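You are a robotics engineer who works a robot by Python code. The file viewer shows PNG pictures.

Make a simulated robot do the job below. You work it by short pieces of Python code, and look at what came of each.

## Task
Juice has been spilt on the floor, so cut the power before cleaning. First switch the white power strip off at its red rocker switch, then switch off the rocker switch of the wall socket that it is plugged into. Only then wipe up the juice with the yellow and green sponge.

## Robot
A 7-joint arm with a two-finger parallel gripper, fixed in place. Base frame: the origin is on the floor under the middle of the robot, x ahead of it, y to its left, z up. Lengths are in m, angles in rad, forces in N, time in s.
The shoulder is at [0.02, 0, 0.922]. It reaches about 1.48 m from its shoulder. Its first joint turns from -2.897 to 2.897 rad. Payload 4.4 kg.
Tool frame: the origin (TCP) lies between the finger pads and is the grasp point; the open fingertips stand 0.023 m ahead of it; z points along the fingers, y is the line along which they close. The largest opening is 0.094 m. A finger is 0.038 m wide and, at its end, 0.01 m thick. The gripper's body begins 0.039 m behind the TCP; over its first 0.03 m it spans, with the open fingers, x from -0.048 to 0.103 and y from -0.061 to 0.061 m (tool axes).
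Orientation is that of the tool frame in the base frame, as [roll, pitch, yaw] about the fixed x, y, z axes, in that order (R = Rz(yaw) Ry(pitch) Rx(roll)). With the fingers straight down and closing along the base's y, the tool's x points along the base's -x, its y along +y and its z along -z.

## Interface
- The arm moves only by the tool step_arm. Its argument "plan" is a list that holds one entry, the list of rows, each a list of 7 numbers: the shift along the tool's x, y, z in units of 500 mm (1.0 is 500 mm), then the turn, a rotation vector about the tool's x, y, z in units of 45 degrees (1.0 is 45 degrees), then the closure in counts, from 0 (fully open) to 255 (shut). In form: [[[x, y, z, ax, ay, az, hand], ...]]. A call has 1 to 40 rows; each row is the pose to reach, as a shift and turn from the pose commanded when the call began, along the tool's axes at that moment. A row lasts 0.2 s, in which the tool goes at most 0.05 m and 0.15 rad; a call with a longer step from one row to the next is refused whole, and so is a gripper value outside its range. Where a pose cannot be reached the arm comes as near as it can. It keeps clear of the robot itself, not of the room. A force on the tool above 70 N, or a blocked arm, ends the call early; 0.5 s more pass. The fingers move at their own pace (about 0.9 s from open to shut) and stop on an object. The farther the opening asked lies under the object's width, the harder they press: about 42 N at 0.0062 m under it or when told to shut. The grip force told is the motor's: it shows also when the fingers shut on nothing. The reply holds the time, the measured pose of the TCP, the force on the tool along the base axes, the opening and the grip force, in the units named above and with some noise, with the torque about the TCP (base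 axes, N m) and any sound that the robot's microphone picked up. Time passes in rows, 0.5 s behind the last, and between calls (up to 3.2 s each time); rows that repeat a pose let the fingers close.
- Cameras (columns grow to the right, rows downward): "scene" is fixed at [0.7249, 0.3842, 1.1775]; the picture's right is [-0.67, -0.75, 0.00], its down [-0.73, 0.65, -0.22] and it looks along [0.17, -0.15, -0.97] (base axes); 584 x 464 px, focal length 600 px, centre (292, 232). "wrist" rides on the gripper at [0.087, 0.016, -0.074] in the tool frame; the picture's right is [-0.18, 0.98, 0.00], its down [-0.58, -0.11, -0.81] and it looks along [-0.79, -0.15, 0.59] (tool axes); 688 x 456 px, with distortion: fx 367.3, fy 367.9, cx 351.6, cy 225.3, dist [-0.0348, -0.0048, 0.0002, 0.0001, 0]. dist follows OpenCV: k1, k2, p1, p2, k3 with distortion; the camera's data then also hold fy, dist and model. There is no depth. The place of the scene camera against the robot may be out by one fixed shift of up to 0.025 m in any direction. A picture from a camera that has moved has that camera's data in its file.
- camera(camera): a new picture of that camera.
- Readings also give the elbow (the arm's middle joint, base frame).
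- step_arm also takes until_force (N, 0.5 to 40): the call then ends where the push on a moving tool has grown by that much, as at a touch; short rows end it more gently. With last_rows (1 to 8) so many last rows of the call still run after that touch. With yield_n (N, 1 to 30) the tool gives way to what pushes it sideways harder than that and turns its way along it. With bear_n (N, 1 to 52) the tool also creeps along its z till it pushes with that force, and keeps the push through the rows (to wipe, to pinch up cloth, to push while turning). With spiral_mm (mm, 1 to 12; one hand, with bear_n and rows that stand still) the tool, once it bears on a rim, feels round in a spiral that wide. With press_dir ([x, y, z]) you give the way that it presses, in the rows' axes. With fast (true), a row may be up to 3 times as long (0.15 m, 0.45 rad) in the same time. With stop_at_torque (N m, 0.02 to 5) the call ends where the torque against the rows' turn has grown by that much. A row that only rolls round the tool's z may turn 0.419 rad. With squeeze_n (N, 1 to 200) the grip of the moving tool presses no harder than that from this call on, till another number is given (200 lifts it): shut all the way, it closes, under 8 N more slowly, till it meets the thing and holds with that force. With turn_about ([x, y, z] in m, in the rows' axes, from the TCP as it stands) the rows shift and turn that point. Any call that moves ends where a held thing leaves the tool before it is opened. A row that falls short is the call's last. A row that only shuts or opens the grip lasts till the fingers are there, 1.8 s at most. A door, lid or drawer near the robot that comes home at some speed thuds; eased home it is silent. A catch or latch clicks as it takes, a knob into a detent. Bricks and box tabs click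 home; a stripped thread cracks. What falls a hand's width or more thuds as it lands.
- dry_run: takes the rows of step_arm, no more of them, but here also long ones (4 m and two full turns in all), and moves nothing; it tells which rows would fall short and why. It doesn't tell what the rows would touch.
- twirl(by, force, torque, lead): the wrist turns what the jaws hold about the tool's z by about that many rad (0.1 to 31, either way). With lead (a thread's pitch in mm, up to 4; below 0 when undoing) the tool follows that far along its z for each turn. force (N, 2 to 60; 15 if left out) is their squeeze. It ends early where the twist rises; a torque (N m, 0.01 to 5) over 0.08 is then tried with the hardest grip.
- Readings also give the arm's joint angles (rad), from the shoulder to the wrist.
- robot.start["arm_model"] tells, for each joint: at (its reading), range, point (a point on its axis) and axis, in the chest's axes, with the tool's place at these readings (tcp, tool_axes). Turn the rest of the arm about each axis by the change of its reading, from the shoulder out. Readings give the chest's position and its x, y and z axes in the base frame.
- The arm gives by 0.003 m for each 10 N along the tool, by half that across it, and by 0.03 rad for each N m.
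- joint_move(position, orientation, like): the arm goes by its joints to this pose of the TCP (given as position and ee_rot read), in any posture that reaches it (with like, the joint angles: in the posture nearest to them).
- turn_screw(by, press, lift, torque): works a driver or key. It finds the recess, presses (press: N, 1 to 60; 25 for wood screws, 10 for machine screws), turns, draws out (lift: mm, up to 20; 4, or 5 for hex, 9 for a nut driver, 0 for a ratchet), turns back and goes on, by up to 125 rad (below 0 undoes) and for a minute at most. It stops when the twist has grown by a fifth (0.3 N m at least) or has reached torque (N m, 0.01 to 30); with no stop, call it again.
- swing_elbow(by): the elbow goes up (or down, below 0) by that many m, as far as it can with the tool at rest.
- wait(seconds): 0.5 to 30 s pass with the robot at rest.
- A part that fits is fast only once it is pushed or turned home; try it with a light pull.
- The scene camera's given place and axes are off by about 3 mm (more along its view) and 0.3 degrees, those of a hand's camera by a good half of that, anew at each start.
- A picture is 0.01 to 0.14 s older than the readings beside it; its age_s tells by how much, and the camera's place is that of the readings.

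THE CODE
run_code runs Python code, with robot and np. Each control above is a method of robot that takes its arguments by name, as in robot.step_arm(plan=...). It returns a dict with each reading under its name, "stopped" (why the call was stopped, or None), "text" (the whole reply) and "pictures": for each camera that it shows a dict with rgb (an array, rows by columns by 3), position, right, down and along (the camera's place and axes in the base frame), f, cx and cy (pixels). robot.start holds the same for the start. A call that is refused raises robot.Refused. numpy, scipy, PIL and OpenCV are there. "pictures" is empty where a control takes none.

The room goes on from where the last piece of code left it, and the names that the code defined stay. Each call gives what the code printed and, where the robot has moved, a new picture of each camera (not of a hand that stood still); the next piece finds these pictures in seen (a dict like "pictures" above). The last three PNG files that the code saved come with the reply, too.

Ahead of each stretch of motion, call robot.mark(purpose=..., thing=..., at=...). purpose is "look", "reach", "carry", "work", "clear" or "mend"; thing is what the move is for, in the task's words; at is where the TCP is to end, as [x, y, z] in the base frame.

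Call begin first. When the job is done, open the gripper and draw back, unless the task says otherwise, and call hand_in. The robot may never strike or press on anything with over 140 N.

Request:
begin()

```text
The code runs in /workdir/runs/start0.
time: 0.0
position: [0.558, 0.4494, 0.5389]
ee_rot: [3.141, 0.001, -3.141]
contact_force: [0.5, 0.5, 0.1]
ft_torque: [0.02, -0.04, -0.02]
opening: 0.0941
finger_force: 0.1
joint angles: [-0.695, 0.588, 0.513, 1.812, -0.002, 0.229, 0.696]
elbow: [0.4107, 0.328, 1.3138]
chest position: [-0.0002, 0.0014, 0.9226]
chest axes: [[1.0, 0.0004, 0.0], [-0.0004, 1.0, 0.0], [0.0, 0.0, 1.0]]
at 0 s; pictures: scene, wrist
```

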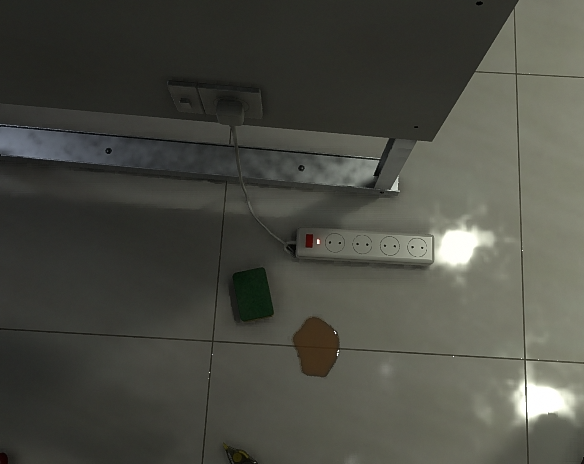

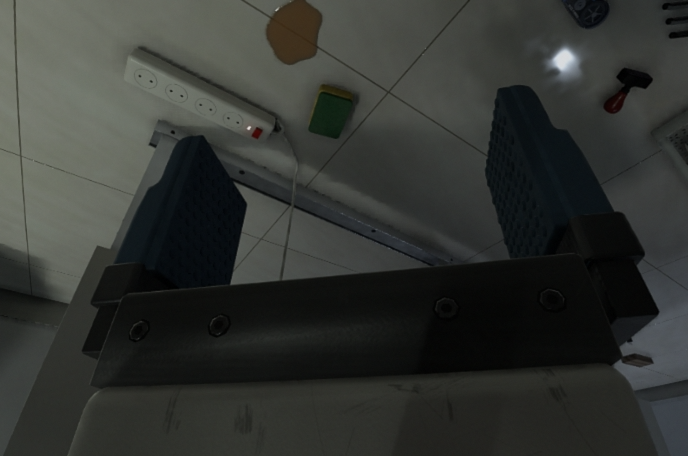

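```python
import numpy as np, cv2
from PIL import Image
s=robot.start
for k,v in s.items():
    if k!='pictures': print(k,v)
for c,p in s['pictures'].items():
    print(c,{k:(v if k!='rgb' else v.shape) for k,v in p.items()})
def up(rgb,box,scale,name,gamma=0.6):
    x0,y0,x1,y1=box
    a=rgb[y0:y1,x0:x1].astype(float)/255
    a=(a**gamma*255).clip(0,255).astype(np.uint8)
    a=cv2.resize(a,None,fx=scale,fy=scale,interpolation=cv2.INTER_CUBIC)
    Image.fromarray(a).save(name)
sc=s['pictures']['scene']; w0=s['pictures']['wrist']
up(sc['rgb'],(0,0,584,464),2,'a.png')
up(w0['rgb'],(0,0,688,456),2,'b.png')
up(sc['rgb'],(150,60,290,160),8,'c.png')
```

```text
stopped None
text time: 0.0
position: [0.558, 0.4494, 0.5389]
ee_rot: [3.141, 0.001, -3.141]
contact_force: [0.5, 0.5, 0.1]
ft_torque: [0.02, -0.04, -0.02]
opening: 0.0941
finger_force: 0.1
joint angles: [-0.695, 0.588, 0.513, 1.812, -0.002, 0.229, 0.696]
elbow: [0.4107, 0.328, 1.3138]
chest position: [-0.0002, 0.0014, 0.9226]
chest axes: [[1.0, 0.0004, 0.0], [-0.0004, 1.0, 0.0], [0.0, 0.0, 1.0]]
time 0.0
position [0.558, 0.4494, 0.5389]
ee_rot [3.141, 0.001, -3.141]
contact_force [0.5, 0.5, 0.1]
ft_torque [0.02, -0.04, -0.02]
opening 0.0941
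finger_force 0.1
joint angles [-0.695, 0.588, 0.513, 1.812, -0.002, 0.229, 0.696]
elbow [0.4107, 0.328, 1.3138]
chest position [-0.0002, 0.0014, 0.9226]
chest axes [[1.0, 0.0004, 0.0], [-0.0004, 1.0, 0.0], [0.0, 0.0, 1.0]]
arm_model {'at': [-0.69534, 0.58765, 0.5133, 1.81218, -0.00175, 0.22846, 0.69674], 'range': [[-2.86234, 2.86234], [-1.46608, 2.05949], [-0.45379, 1.65806], [0.03491, 2.56563], [-2.86234, 2.86234], [-2.00713, 2.00713], [-3.00197, 3.00197]], 'point': [[0.02, 0.0, -0.2219], [0.02, 0.0, 0.0], [0.1639, 0.1201, 0.2813], [0.4123, 0.3273, 0.3907], [0.4836, 0.3869, 0.2073], [0.5574, 0.4484, -0.206], [0.5574, 0.4484, -0.276]], 'axis': [[0.0, 0.0, -1.0], [-0.6407, 0.7678, 0.0], [-0.6407, 0.7678, 0.0], [-0.6407, 0.7678, 0.0], [0.1739, 0.1451, -0.974], [-0.6419, 0.7668, -0.0004], [0.0003, -0.0003, -1.0]], 'slides': [False, False, False, False, False, False, False], 'tcp': [0.5574, 0.4484, -0.383], 'tool_axes': [[-1.0, -0.0003, -0.0003], [-0.0003, 1.0, -0.0003], [0.0003, -0.0003, -1.0]]}
scene {'position': array([0.7249, 0.3842, 1.1775]), 'right': array([-0.6667, -0.7453,  0.    ]), 'down': array([-0.7263,  0.6497, -0.2245]), 'along': array([ 0.1673, -0.1496, -0.9745]), 'f': 599.7, 'cx': 292.0, 'cy': 232.0, 'age_s': 0.045, 'rgb': (464, 584, 3)}
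wrist {'position': array([0.47  , 0.4651, 0.6147]), 'right': array([ 1.828e-01,  9.831e-01, -4.000e-04]), 'down': array([ 0.5814, -0.1078,  0.8064]), 'along': array([ 0.7928, -0.1476, -0.5913]), 'f': 367.3, 'cx': 351.6, 'cy': 225.3, 'fy': 367.9, 'dist': array([-0.0348, -0.0048,  0.0002,  0.0001,  0.    ]), 'model': 'radial', 'age_s': 0.045, 'rgb': (456, 688, 3)}
at 0 s; pictures: a.png, b.png, c.png
```

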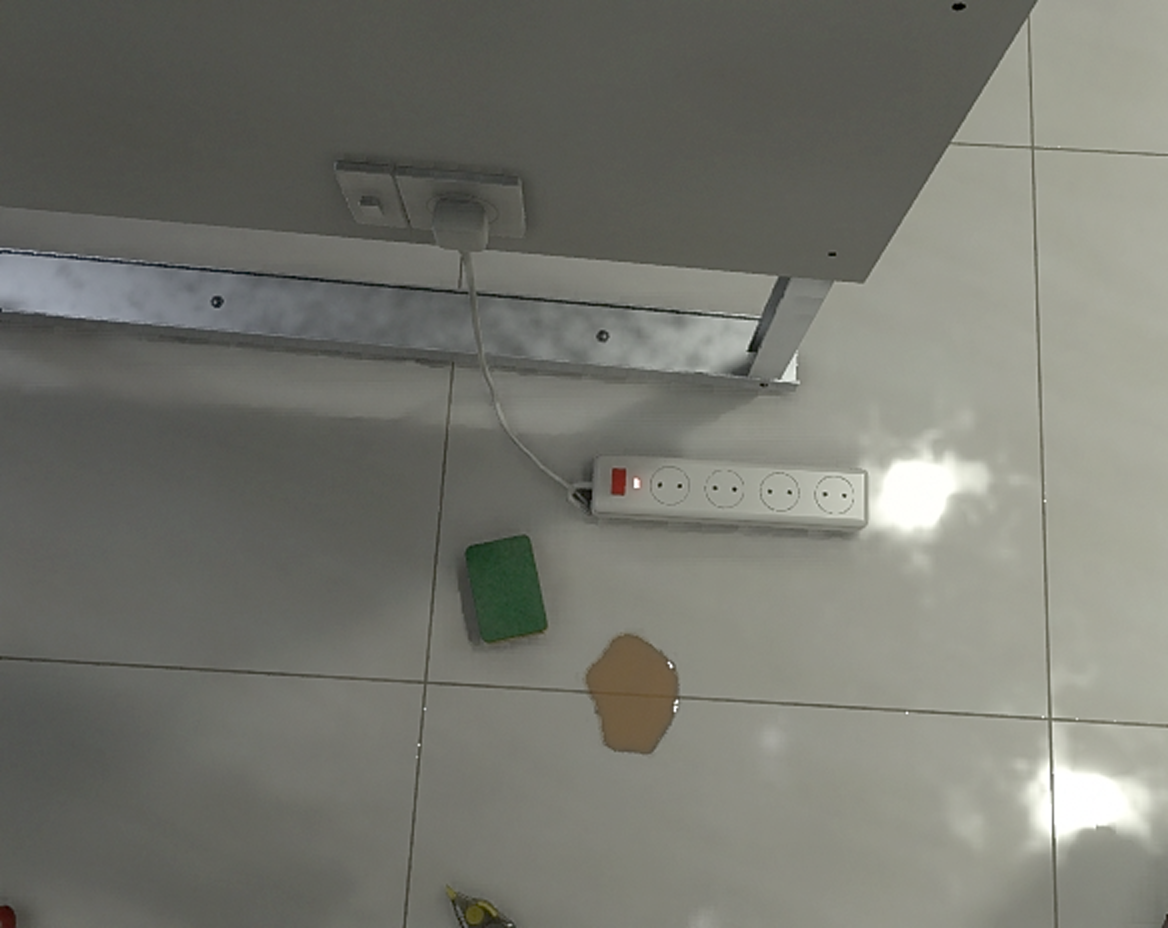

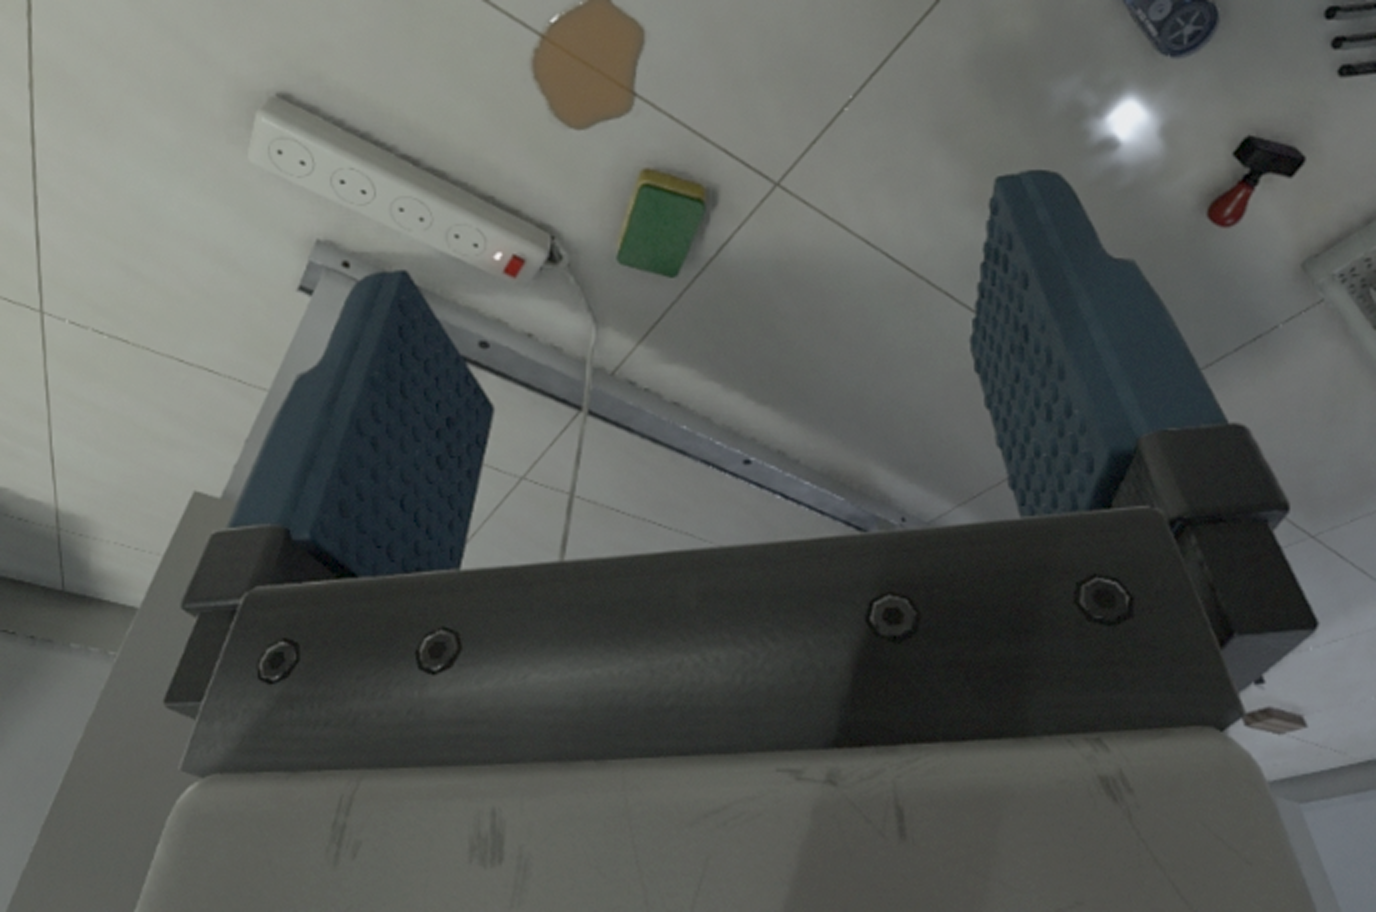

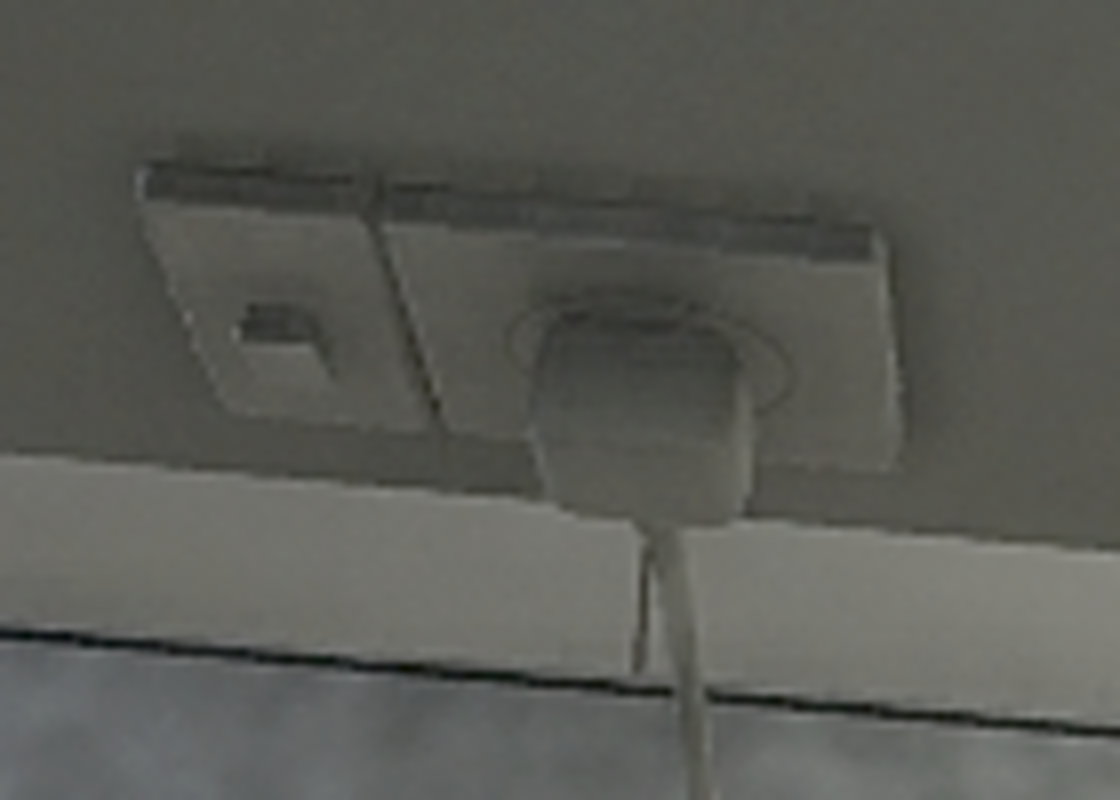

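```python
from scipy.spatial.transform import Rotation as Rot
def avg(cam,n=8):
    ims=[];p=None
    for i in range(n):
        r=robot.camera(camera=cam); p=r['pictures'][cam]; ims.append(p['rgb'].astype(float))
    p=dict(p); p['rgb']=np.mean(ims,0); return p
def ray(p,u,v):
    if 'dist' in p:
        K=np.array([[p['f'],0,p['cx']],[0,p.get('fy',p['f']),p['cy']],[0,0,1]])
        x,y=cv2.undistortPoints(np.array([[[u,v]]],float),K,np.array(p['dist']))[0,0]
    else:
        x=(u-p['cx'])/p['f']; y=(v-p['cy'])/p['f']
    d=np.array(p['along'])+x*np.array(p['right'])+y*np.array(p['down'])
    return np.array(p['position']),d/np.linalg.norm(d)
def onz(p,u,v,z=0):
    o,d=ray(p,u,v); return o+d*(z-o[2])/d[2]
def proj(p,X):
    X=np.array(X,float)-p['position']
    x=X@p['right']/(X@p['along']); y=X@p['down']/(X@p['along'])
    if 'dist' in p:
        k1,k2,p1,p2,k3=p['dist']; r2=x*x+y*y; k=1+k1*r2+k2*r2*r2+k3*r2**3
        x,y=x*k+2*p1*x*y+p2*(r2+2*x*x), y*k+p1*(r2+2*y*y)+2*p2*x*y
    return np.array([p['cx']+p['f']*x,p['cy']+p.get('fy',p['f'])*y])
def tri(*obs):
    A=np.zeros((3,3));b=np.zeros(3);rs=[]
    for p,u,v in obs:
        o,d=ray(p,u,v);M=np.eye(3)-np.outer(d,d);A+=M;b+=M@o;rs.append((M,o))
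    X=np.linalg.solve(A,b)
    return X,[round(float(np.linalg.norm(M@(X-o))),4) for M,o in rs]
def up(rgb,box,scale,name,gamma=0.6,grid=10):
    x0,y0,x1,y1=box
    a=np.array(rgb)[y0:y1,x0:x1].astype(float)/255
    a=(a**gamma*255).clip(0,255).astype(np.float32)
    a=cv2.resize(a,None,fx=scale,fy=scale,interpolation=cv2.INTER_CUBIC).clip(0,255).astype(np.uint8)
    if grid:
        for x in range((x0//grid+1)*grid,x1,grid):
            X=int((x-x0+0.5)*scale); cv2.line(a,(X,0),(X,8),(255,255,0),1); cv2.putText(a,str(x),(X-12,20),0,0.35,(255,255,0),1)
        for y in range((y0//grid+1)*grid,y1,grid):
            Y=int((y-y0+0.5)*scale); cv2.line(a,(0,Y),(8,Y),(255,255,0),1); cv2.putText(a,str(y),(10,Y+4),0,0.35,(255,255,0),1)
    Image.fromarray(a).save(name)
np.set_printoptions(precision=4,suppress=True)
S0=avg('scene',10); W0=avg('wrist',10)
up(S0['rgb'],(280,215,440,280),8,'a.png')
up(W0['rgb'],(110,30,370,160),5,'b.png')
up(S0['rgb'],(160,70,275,135),11,'c.png',gamma=0.5)
```

```text
at 0 s; pictures: a.png, b.png, c.png
```

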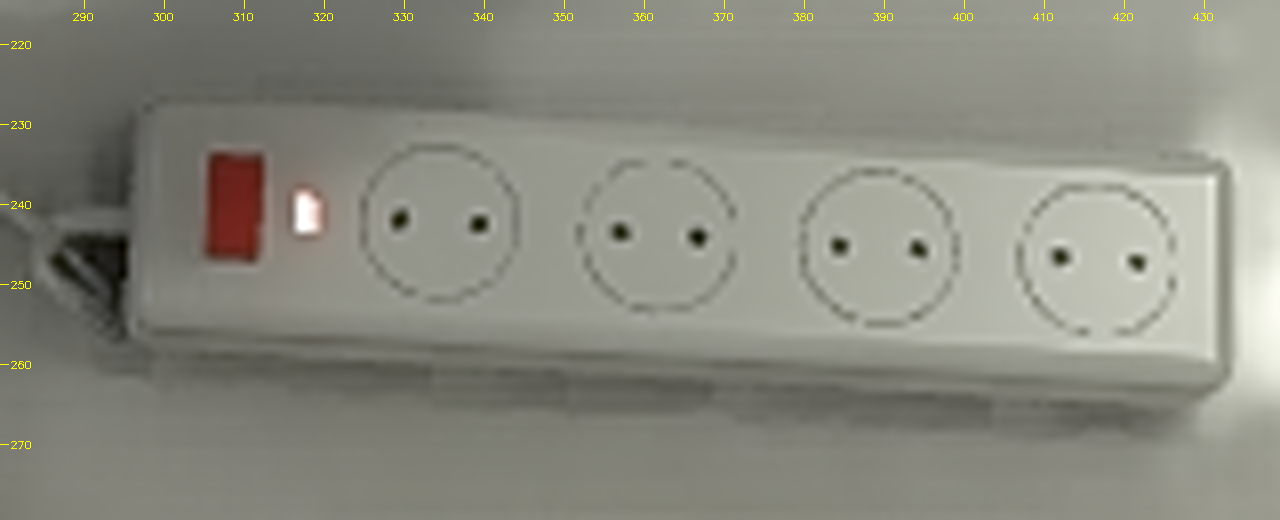

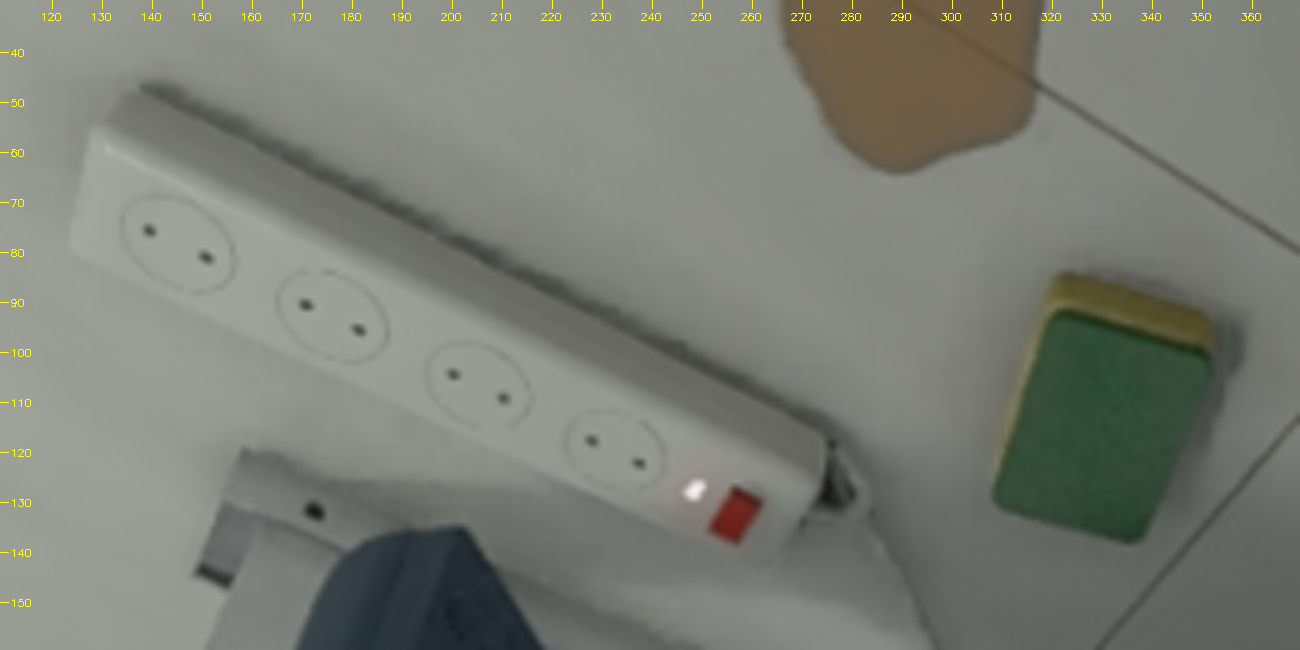

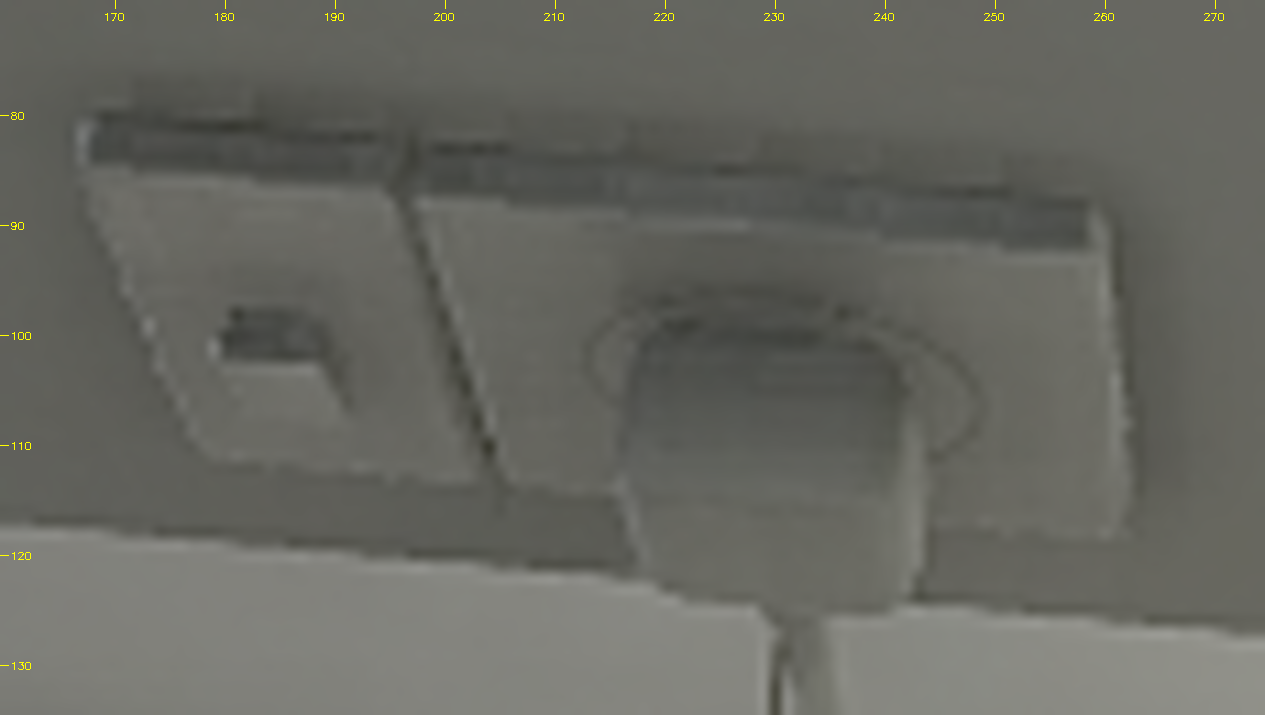

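```python
hs=[(329.5,241.9),(339.5,242.4),(357.1,243.4),(366.8,244.1),(384.5,245.1),(394.4,245.7),(412.1,246.6),(421.7,247.2)]
hw=[(237.6,122.1),(227.9,117.6),(210.3,109.1),(200.3,104.3),(181.4,95.4),(170.8,90.4),(150.9,81),(139.5,75.6)]
for a,b in zip(hs,hw): print(tri((S0,*a),(W0,*b)), onz(W0,*b,0.04), onz(S0,*a,0.04))
print('cross',tri((S0,212.8,341.2),(W0,388.3,91.5)),onz(S0,212.8,341.2),onz(W0,388.3,91.5))
print('rocker',tri((S0,309,240.4),(W0,256.7,132.6)))
print('lamp',tri((S0,318,241.1),(W0,248.6,127.4)))
up(S0['rgb'],(190,255,350,385),7,'a.png')
up(W0['rgb'],(255,0,410,145),7,'b.png')
up(S0['rgb'],(280,110,450,210),7,'c.png')
```

```text
(array([0.8561, 0.1748, 0.0597]), [0.0029, 0.0029]) [0.8711 0.1673 0.04  ] [0.857  0.1685 0.04  ]
(array([0.8428, 0.1615, 0.06  ]), [0.0031, 0.0031]) [0.8577 0.1536 0.04  ] [0.8434 0.1547 0.04  ]
(array([0.8194, 0.138 , 0.0597]), [0.0035, 0.0035]) [0.8334 0.1297 0.04  ] [0.8192 0.1307 0.04  ]
(array([0.8062, 0.1254, 0.0599]), [0.0037, 0.0037]) [0.8201 0.1166 0.04  ] [0.8056 0.1176 0.04  ]
(array([0.7827, 0.1018, 0.0601]), [0.0039, 0.0039]) [0.796  0.0923 0.04  ] [0.7813 0.0934 0.04  ]
(array([0.7696, 0.0889, 0.0603]), [0.0043, 0.0043]) [0.7828 0.0791 0.04  ] [0.7677 0.08   0.04  ]
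(array([0.7463, 0.0652, 0.0599]), [0.0047, 0.0047]) [0.7588 0.0551 0.04  ] [0.7436 0.0557 0.04  ]
(array([0.7333, 0.0522, 0.0598]), [0.0047, 0.0047]) [0.7454 0.0418 0.04  ] [0.7304 0.0426 0.04  ]
cross (array([0.8637, 0.4594, 0.032 ]), [0.0005, 0.0005]) [0.8676 0.4621 0.    ] [0.8852 0.4585 0.    ]
rocker (array([0.8836, 0.2024, 0.0634]), [0.0026, 0.0026])
lamp (array([0.8718, 0.19  , 0.0595]), [0.0028, 0.0028])
at 0 s; pictures: a.png, b.png, c.png
```

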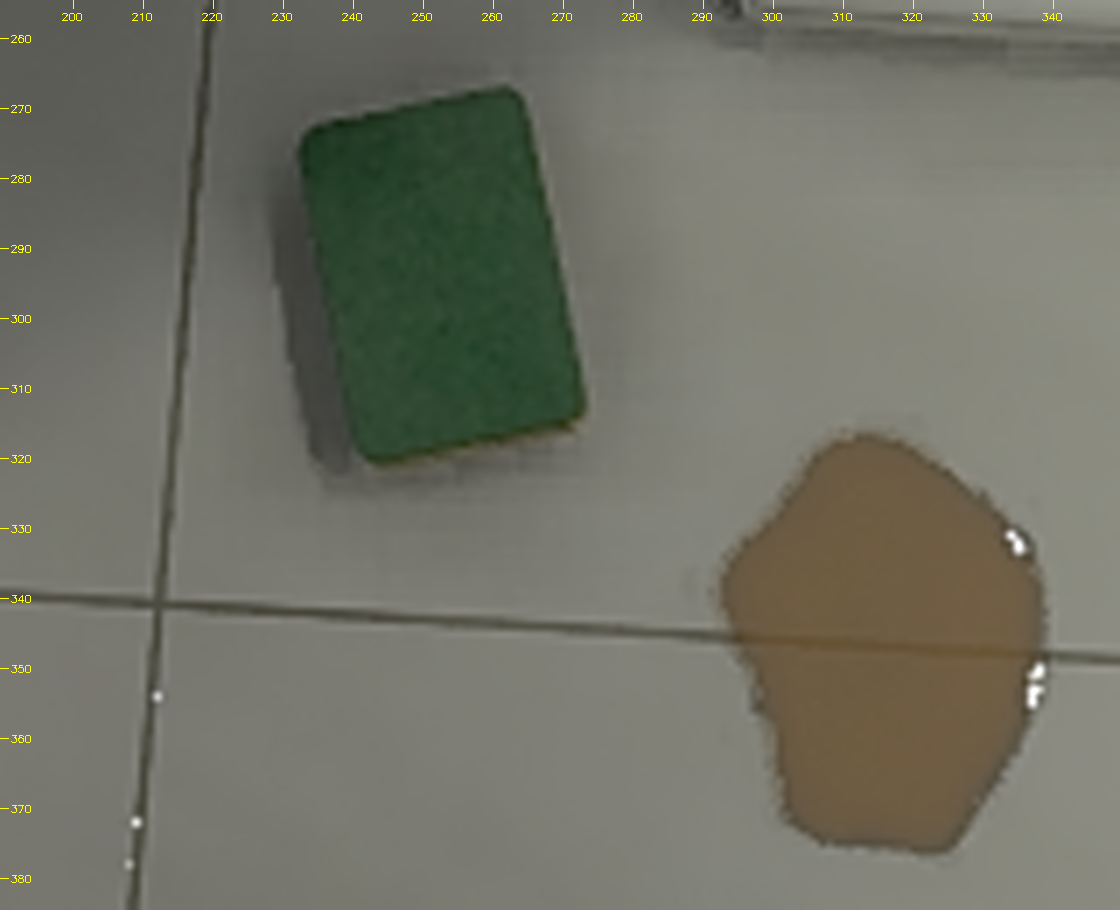

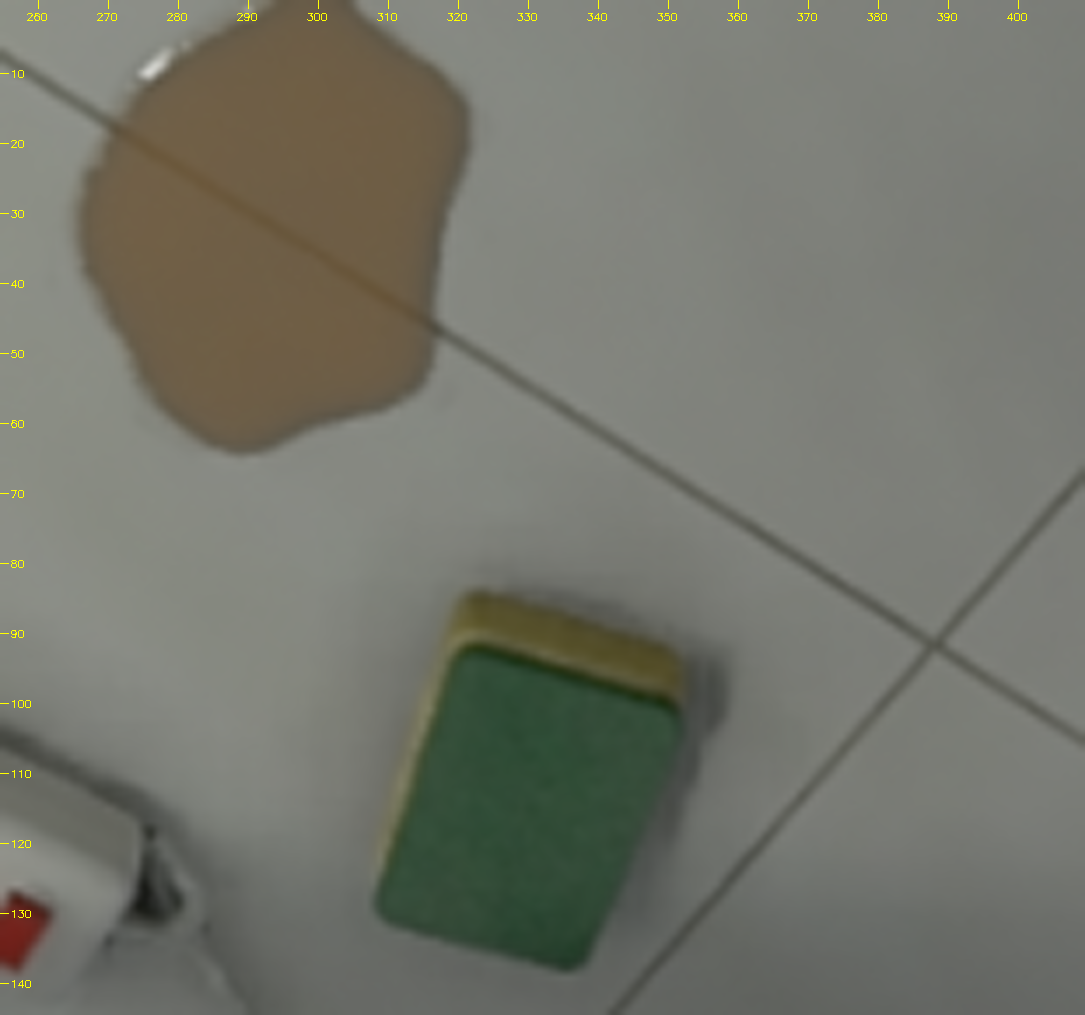

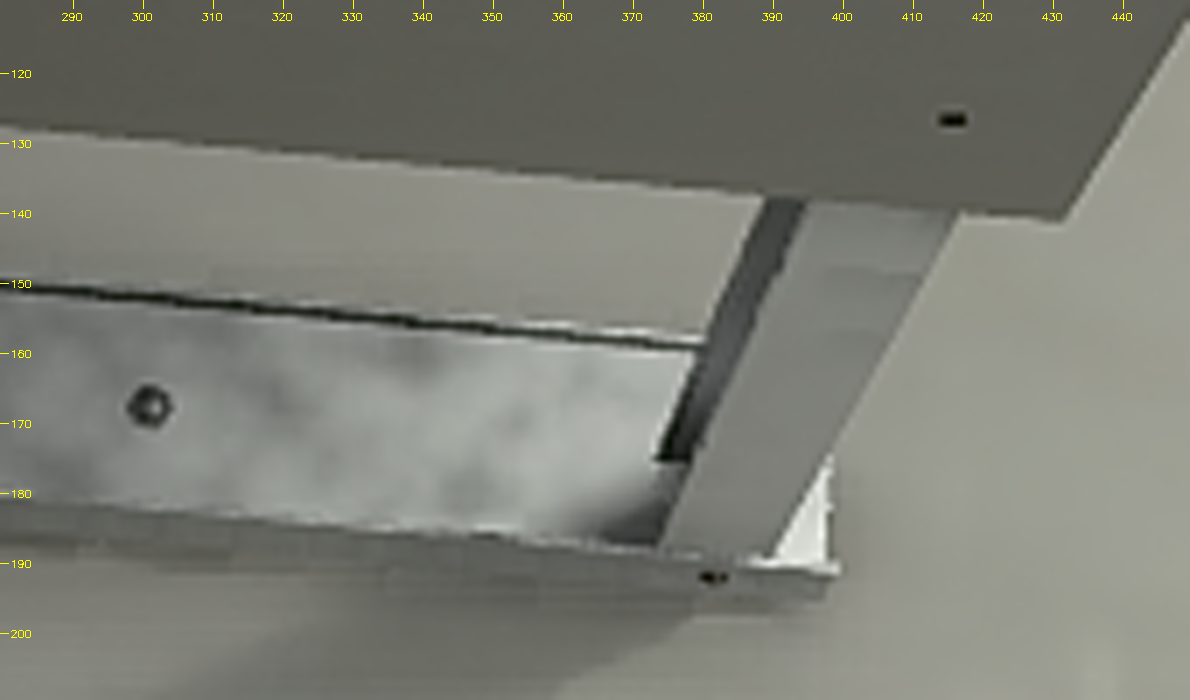

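```python
from scipy.optimize import least_squares
def adj(p,x):
    q=dict(p); R=Rot.from_rotvec(x[3:6]).as_matrix()
    q['position']=np.array(p['position'])+x[:3]
    for k in('right','down','along'): q[k]=R@np.array(p[k])
    return q
floor=[((212.4,340.9),(388.3,91.6)),((294.5,345.4),(316.7,46.1)),((339,347.7),(271.3,17.6))]
free=list(zip(hs,hw))+[((381.5,192),(172.6,131.7)),((318,241.1),(248.6,127.4))]
def res(x):
    S=adj(S0,x[:6]);W=adj(W0,x[6:]);r=[]
    for a,b in floor:
        X=onz(W,*b); r+=list((proj(S,X)-a)/0.5)
    for a,b in free:
        X,_=tri((S,*a),(W,*b)); r+=list((proj(S,X)-a)/0.4)+list((proj(W,X)-b)/0.4)
    r+=list(x[:3]/0.015)+list(x[3:6]/0.005)+list(x[6:9]/0.002)+list(x[9:]/0.003)
    return np.array(r)
f=least_squares(res,np.zeros(12),x_scale=0.01);print(f.x,f.cost)
S=adj(S0,f.x[:6]);W=adj(W0,f.x[6:])
for a,b in free: print(tri((S,*a),(W,*b)))
print('rocker',tri((S,309,240.4),(W,256.7,132.6)))
for a,b in [((231.7,272.7),(337.5,139)),((263.8,266),(307.3,131)),((274,314.5),(319.7,91.5)),((241.2,321.6),(353,101))]:
    print('sp',tri((S,*a),(W,*b)))
print('rail base',onz(S,397.5,195.5),onz(S,280,186),onz(S,226,181.5))
print('rail base W',onz(W,158.5,119.5))
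for uv in [(313,316),(338,336),(338,355),(325,376),(303,374),(292,338)]: print('juice',onz(S,*uv))
```

```text
[ 0.0148 -0.0005 -0.0041 -0.0007 -0.0026 -0.0036 -0.0003  0.      0.
  0.001  -0.0001  0.0013] 3.9311775091487284
(array([0.874 , 0.1665, 0.036 ]), [0.0001, 0.0001])
(array([0.8602, 0.1529, 0.0364]), [0.0001, 0.0001])
(array([0.8359, 0.1289, 0.0363]), [0.0001, 0.0001])
(array([0.8223, 0.1159, 0.0367]), [0.0002, 0.0002])
(array([0.7978, 0.0919, 0.0372]), [0.0003, 0.0003])
(array([0.7842, 0.0788, 0.0377]), [0.0001, 0.0001])
(array([0.7601, 0.0547, 0.0378]), [0.0, 0.0])
(array([0.7467, 0.0417, 0.038 ]), [0.0002, 0.0002])
(array([0.8811, 0.017 , 0.021 ]), [0.0002, 0.0002])
(array([0.8902, 0.1821, 0.0357]), [0.0001, 0.0001])
rocker (array([0.9023, 0.1948, 0.0398]), [0.0, 0.0])
sp (array([0.9564, 0.3465, 0.0295]), [0.0002, 0.0002])
sp (array([0.9246, 0.2918, 0.0304]), [0.0003, 0.0003])
sp (array([0.8416, 0.3389, 0.0313]), [0.0006, 0.0006])
sp (array([0.8734, 0.394 , 0.0295]), [0.0004, 0.0004])
rail base [ 0.8564 -0.0089  0.    ] [1.0318 0.1554 0.    ] [ 1.1131  0.2312 -0.    ]
rail base W [ 0.8613 -0.0098  0.    ]
juice [0.7916 0.2838 0.    ]
juice [0.731  0.2739 0.    ]
juice [0.7047 0.2984 0.    ]
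juice [0.6926 0.3435 0.    ]
juice [0.7234 0.3721 0.    ]
juice [0.7876 0.3424 0.    ]
at 0 s; pictures: none, as the robot has not moved
```

```python
a=onz(S,431,141,0.3);b=onz(S,0,103.5,0.3);c=onz(S,280,127.7,0.3)
t=(b-a)/np.linalg.norm(b-a);print(a,b,c,np.degrees(np.arctan2(t[1],t[0])))
n=np.array([-t[1],t[0],0]);print(t,n)
P0=np.array([0.858,-0.009,0])
def onpl(p,u,v,off):
    o,d=ray(p,u,v); return o+d*((P0+n*off-o)@n)/(d@n)
for off in (0,0.0125):
    print('off',off)
    for nm,uv,e in [('board corner',(431,141),0),('edge up',(518,0),0),('plTLb',(167.5,80),0),('plTL',(166.8,84.6),.009),('plTR',(259.5,92.5),.009),('plBL',(178,111.3),.009),('plBR',(262,118.6),.009),('rTL',(179.2,102),.016),('rTR',(188.5,102.7),.016),('rBL',(182,108),.011),('rBR',(191.5,108.5),.011),('plug',(230,120),.04)]:
        X=onpl(S,*uv,off+e);print(nm,X,round((X-P0)@t,4))
print('rocker strip dist from wall',(np.array([0.9023,0.1948,0])-P0)@n,(np.array([0.9023,0.1948,0])-P0)@t)
print(tri((S,431,141),(W,97,246)))
up(W0['rgb'],(60,200,180,320),7,'a.png')
up(W0['rgb'],(240,118,275,146),30,'b.png',grid=5)
up(S0['rgb'],(295,226,330,256),30,'c.png',grid=5)
```

```text
[ 0.8548 -0.0086  0.3   ] [1.3538 0.4508 0.3   ] [1.028  0.1505 0.3   ] 42.63457048029234
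[0.7357 0.6773 0.    ] [-0.6773  0.7357  0.    ]
off 0
board corner [ 0.8556 -0.0112  0.2941] -0.0033
edge up [ 0.8539 -0.0127  0.6589] -0.0055
plTLb [1.1409 0.2515 0.4256] 0.3846
plTL [1.1339 0.2573 0.43  ] 0.3833
plTR [1.0413 0.172  0.4302] 0.2574
plBL [1.1345 0.2578 0.3446] 0.3841
plBR [1.042  0.1726 0.3445] 0.2584
rTL [1.1211 0.255  0.3933] 0.3723
rTR [1.1113 0.246  0.3936] 0.3591
rBL [1.1262 0.2528 0.3623] 0.3746
rBR [1.1158 0.2433 0.3634] 0.3605
plug [1.0492 0.2214 0.4017] 0.2967
off 0.0125
board corner [0.8517 0.0022 0.3239] 0.0029
edge up [0.8501 0.0007 0.6763] 0.0007
plTLb [1.1273 0.2559 0.4509] 0.3776
plTL [1.1202 0.2616 0.4559] 0.3762
plTR [1.0308 0.1793 0.456 ] 0.2547
plBL [1.1208 0.2622 0.3734] 0.377
plBR [1.0315 0.1799 0.3733] 0.2556
rTL [1.1076 0.2595 0.4209] 0.3655
rTR [1.0982 0.2509 0.4212] 0.3527
rBL [1.1127 0.2574 0.3906] 0.3678
rBR [1.1026 0.2482 0.3917] 0.3541
plug [1.0374 0.2275 0.431 ] 0.2922
rocker strip dist from wall 0.11992805064699576 0.17062881546799658
(array([ 0.8533, -0.0014,  0.3147]), [0.0007, 0.0007])
at 0 s; pictures: a.png, b.png, c.png
```

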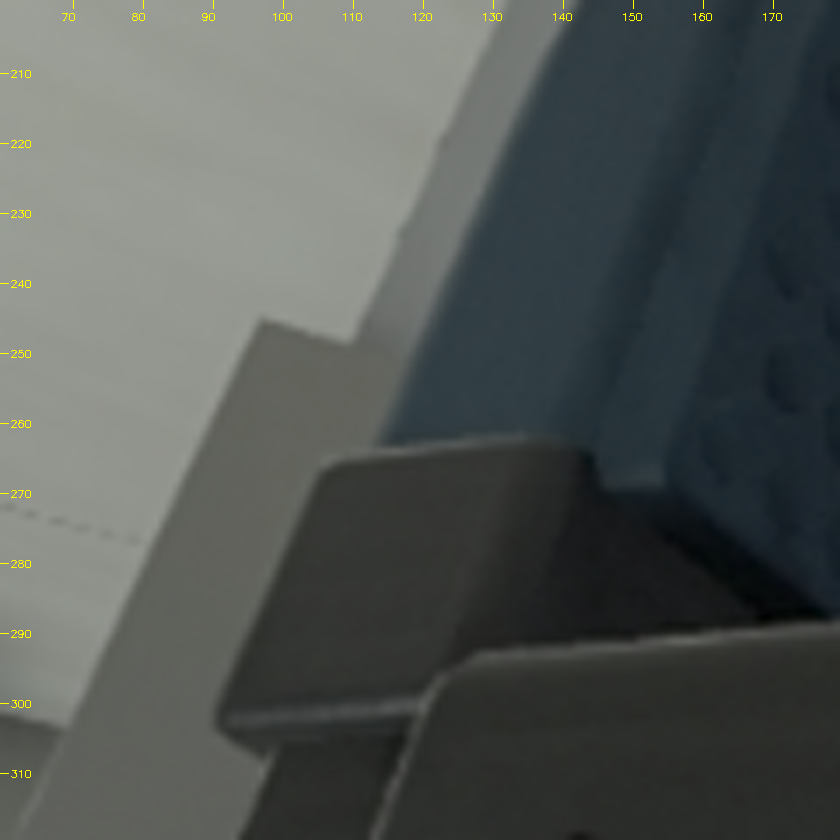

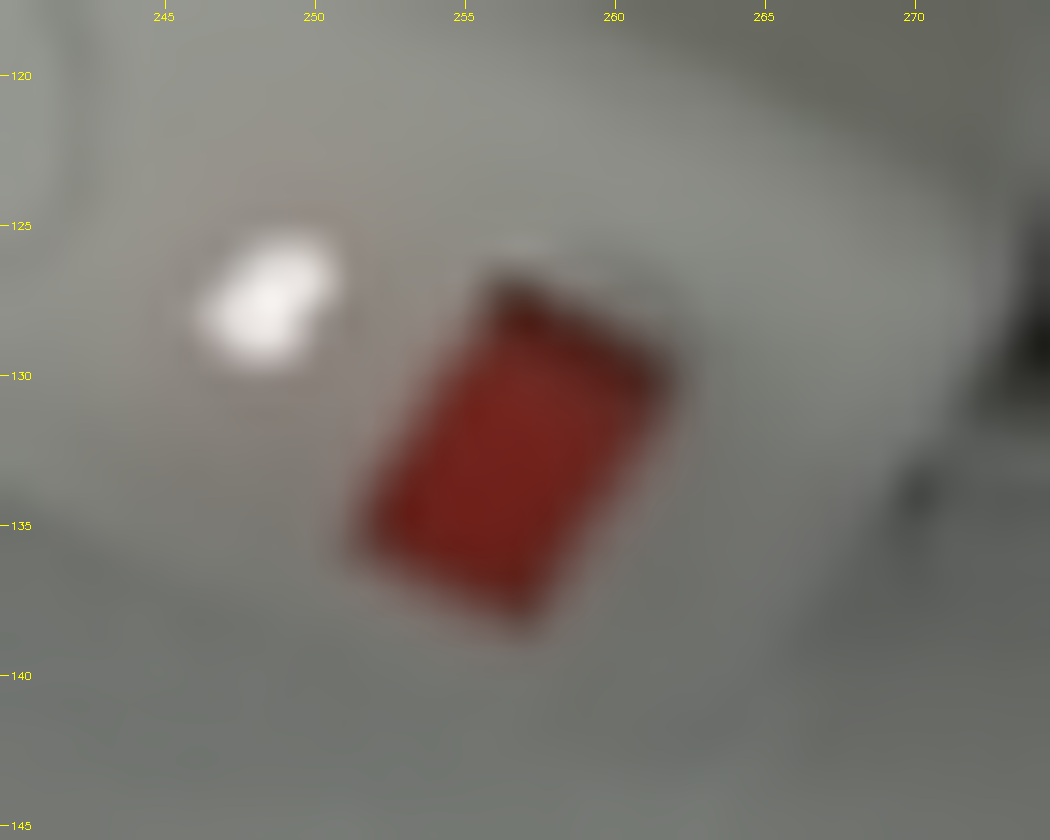

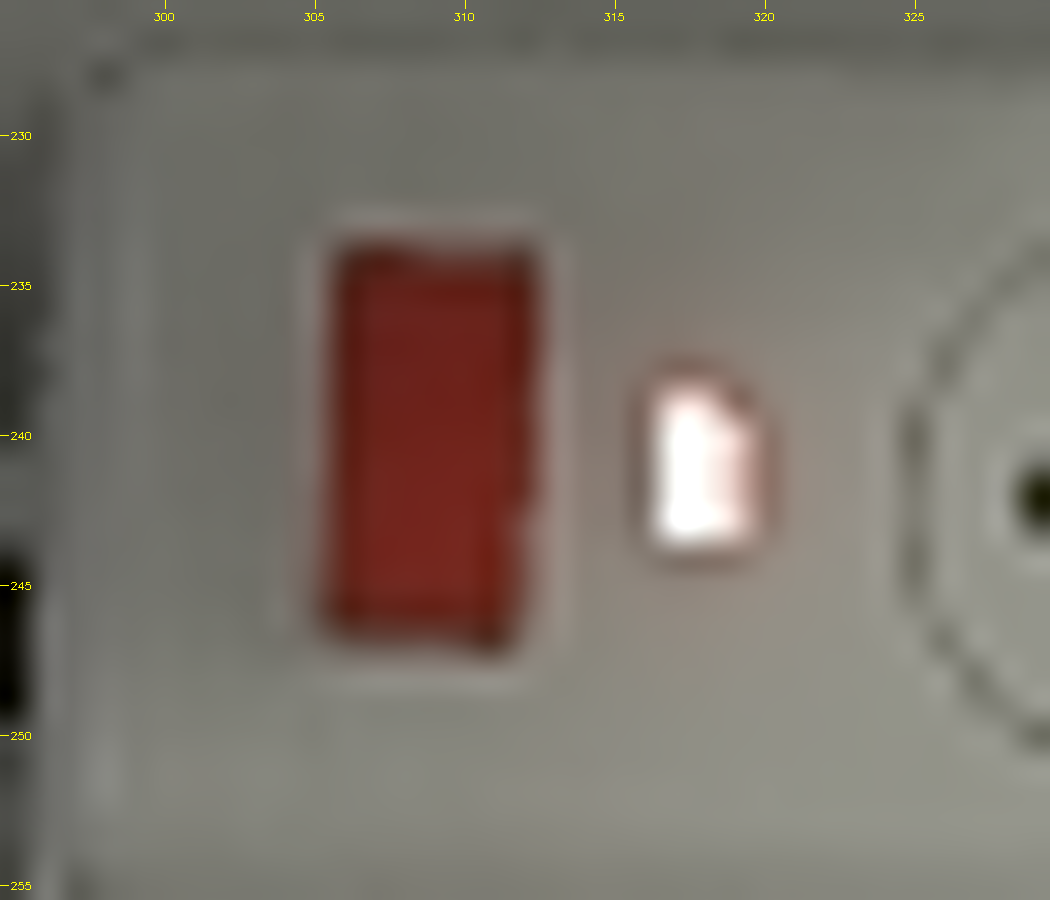

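```python
def Rof(r): return Rot.from_euler('xyz',r['ee_rot']).as_matrix()
def totool(p,r):
    R=Rof(r);q=dict(p);q['position']=R.T@(np.array(p['position'])-r['position'])
    for k in('right','down','along'): q[k]=R.T@np.array(p[k])
    return q
WT=totool(W0,s);print(WT['position'],WT['right'],WT['down'],WT['along'])
def ony(p,u,v,y):
    o,d=ray(p,u,v);return o+d*(y-o[1])/d[1]
for uv in [(202,135),(246.5,203),(232,283),(153,268)]: print('L',uv,ony(WT,*uv,-0.047))
for uv in [(498,90),(485,172),(509,257),(548,252)]: print('R',uv,ony(WT,*uv,0.047))
up(W0['rgb'],(90,120,270,310),5,'a.png',gamma=0.45)
up(W0['rgb'],(470,70,660,270),5,'b.png',gamma=0.45)
```

```text
[ 0.0879  0.0158 -0.0759] [-0.1834  0.983   0.0012] [-0.5821 -0.1077 -0.8059] [-0.7921 -0.1484  0.592 ]
L (202, 135) [ 0.0195 -0.047   0.0186]
L (246.5, 203) [-0.0164 -0.047   0.019 ]
L (232, 283) [-0.0183 -0.047  -0.016 ]
L (153, 268) [ 0.0196 -0.047  -0.0312]
R (498, 90) [0.0175 0.047  0.0209]
R (485, 172) [-0.0189  0.047   0.022 ]
R (509, 257) [-0.0201  0.047  -0.0147]
R (548, 252) [ 0.0102  0.047  -0.0315]
at 0 s; pictures: a.png, b.png
```

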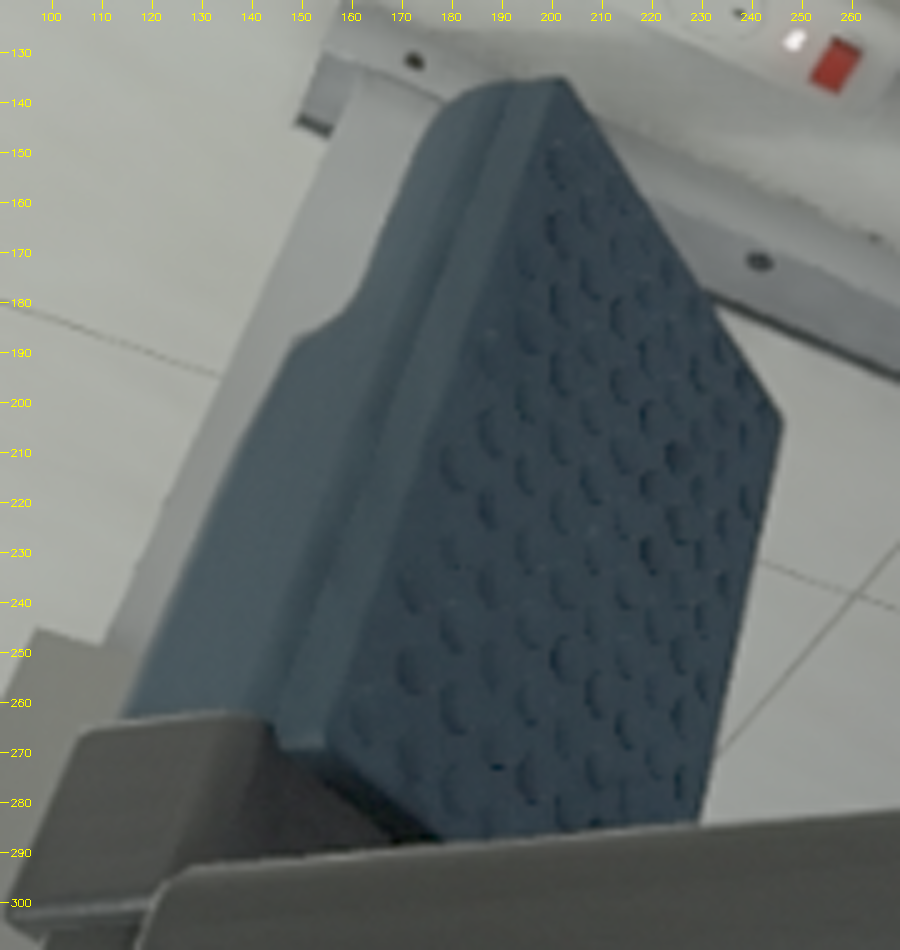

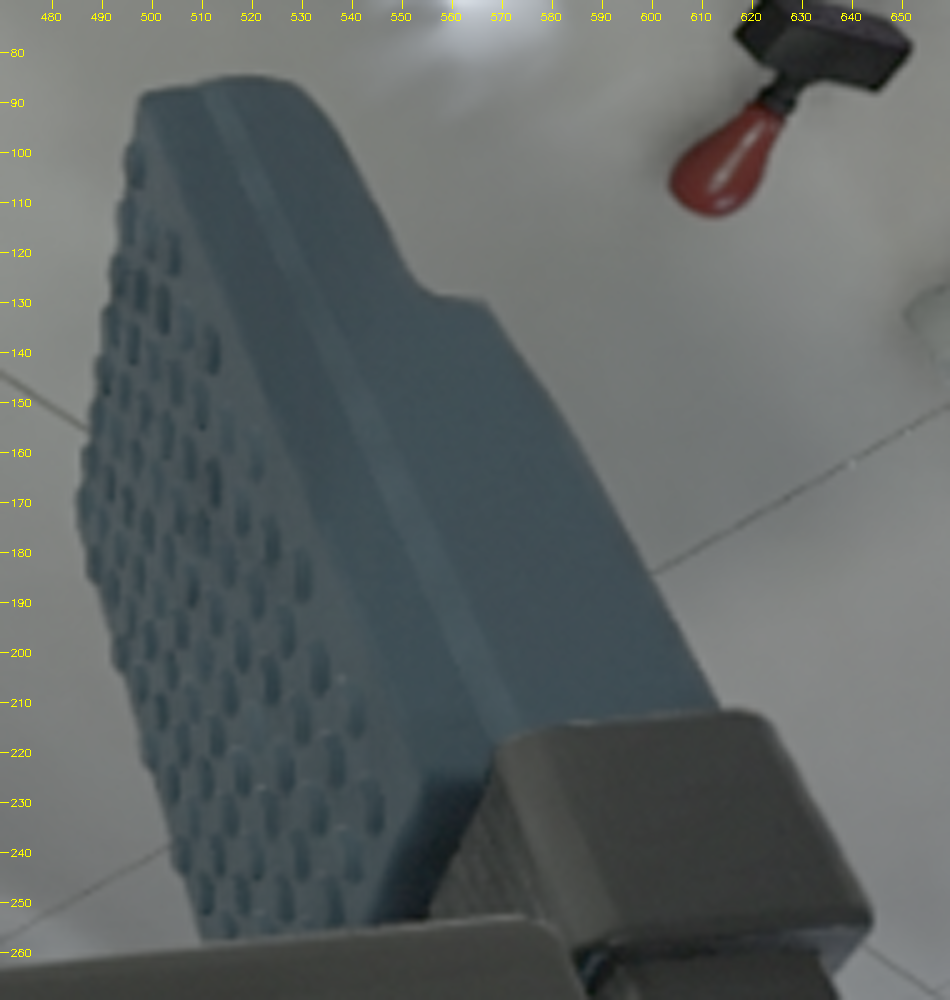

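```python
from scipy.spatial.transform import Slerp
from scipy.interpolate import CubicSpline
cw=np.array([(281.5,280),(287,240),(292.5,205),(297,165),(291,145),(283,131),(277,119)])
cwd=np.vstack([np.linspace(cw[i],cw[i+1],30) for i in range(len(cw)-1)])
for uv in [(235,145),(238,165),(242,183),(246,200),(255,217),(268,230),(283,242)]:
    rs=[tri((S,*uv),(W,*w)) for w in cwd]; X,e=min(rs,key=lambda r:r[1][0])
    print(uv,X,e,'t,n',round((X-P0)@t,3),round((X-P0)@n,3))
Z=np.array([0,0,1.])
def frame(xh,tilt):
    xh=np.array(xh,float);xh/=np.linalg.norm(xh);a=np.radians(tilt)
    z=-Z*np.cos(a)-xh*np.sin(a);x=xh*np.cos(a)-Z*np.sin(a)
    return np.column_stack([x,np.cross(z,x),z])
cmd={'p':np.array(s['position']),'R':Rof(s),'g':0}
def rows_of(poses):
    p0,R0=cmd['p'],cmd['R']
    return [[*map(float,R0.T@(p-p0)/0.5),*map(float,Rot.from_matrix(R0.T@R).as_rotvec()/(np.pi/4)),float(g)] for p,R,g in poses]
def path(wps,g=None,v=0.04,w=0.11,ease=True,gfrom=0.0):
    """smooth path through waypoints [(p,R)], eased at both ends"""
    ps=[cmd['p']]+[np.array(x[0],float) for x in wps];Rs=[cmd['R']]+[x[1] for x in wps]
    d=[max(np.linalg.norm(ps[i+1]-ps[i])/v,Rot.from_matrix(Rs[i].T@Rs[i+1]).magnitude()/w,1e-3) for i in range(len(wps))]
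    T=np.r_[0,np.cumsum(d)]
    cs=CubicSpline(T,np.array(ps),bc_type='natural');sl=Slerp(T,Rot.from_matrix(np.array(Rs)))
    N=int(np.ceil(T[-1]))+(2 if ease else 0)
    sp=np.ones(N)
    if ease:
        for i,k in enumerate((0.33,0.67)):
            sp[i]=min(sp[i],k);sp[-1-i]=min(sp[-1-i],k)
    u=np.minimum(np.cumsum(sp)/sp.sum()*T[-1],T[-1])
    g=cmd['g'] if g is None else g
    return [(cs(x),sl(x).as_matrix(),g if x/T[-1]>=gfrom else cmd['g']) for x in u]
last={}
def run(poses,**kw):
    global last
    r=robot.step_arm(plan=[rows_of(poses)],**kw);last=r
    if r['stopped'] or 'bear_n' in kw: cmd.update(p=np.array(r['position']),R=Rof(r),g=poses[-1][2])
    else: cmd.update(p=np.array(poses[-1][0]),R=poses[-1][1],g=poses[-1][2])
    print(r['text']);print('stopped:',r['stopped'],'| aim',poses[-1][0],'err',np.array(r['position'])-poses[-1][0],Rot.from_matrix(poses[-1][1].T@Rof(r)).as_rotvec())
    return r
def dry(poses): print(len(poses),robot.dry_run(plan=[rows_of(poses)])['text'])
ts=np.array([0.874-0.7467,0.1665-0.0417,0]);ts/=np.linalg.norm(ts);ns=np.array([-ts[1],ts[0],0]);print(ts,ns)
RK=np.array([0.9023,0.1948,0.040])
R1=frame(ns,20)
p1=RK-R1@np.array([-0.002,0,0.085]);print(p1)
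pl=path([(p1,R1)],g=255,gfrom=0.4);dry(pl)
```

```text
(235, 145) [ 1.2982  0.0946 -0.3822] [0.0001, 0.0001] t,n 0.394 -0.222
(238, 165) [1.0602 0.2216 0.1938] [0.0, 0.0] t,n 0.305 0.033
(242, 183) [1.0526 0.227  0.1214] [0.0, 0.0] t,n 0.303 0.042
(246, 200) [ 1.0625  0.2228 -0.025 ] [0.0005, 0.0005] t,n 0.307 0.032
(255, 217) [0.9737 0.2594 0.1825] [0.0, 0.0] t,n 0.267 0.119
(268, 230) [ 0.9801  0.2344 -0.0054] [0.0002, 0.0002] t,n 0.255 0.096
(283, 242) [ 0.9425  0.2272 -0.0125] [0.0001, 0.0001] t,n 0.222 0.117
[0.7141 0.7001 0.    ] [-0.7001  0.7141  0.    ]
[0.8806 0.2169 0.1192]
17 every row is in reach
at 0 s; pictures: scene, wrist
```

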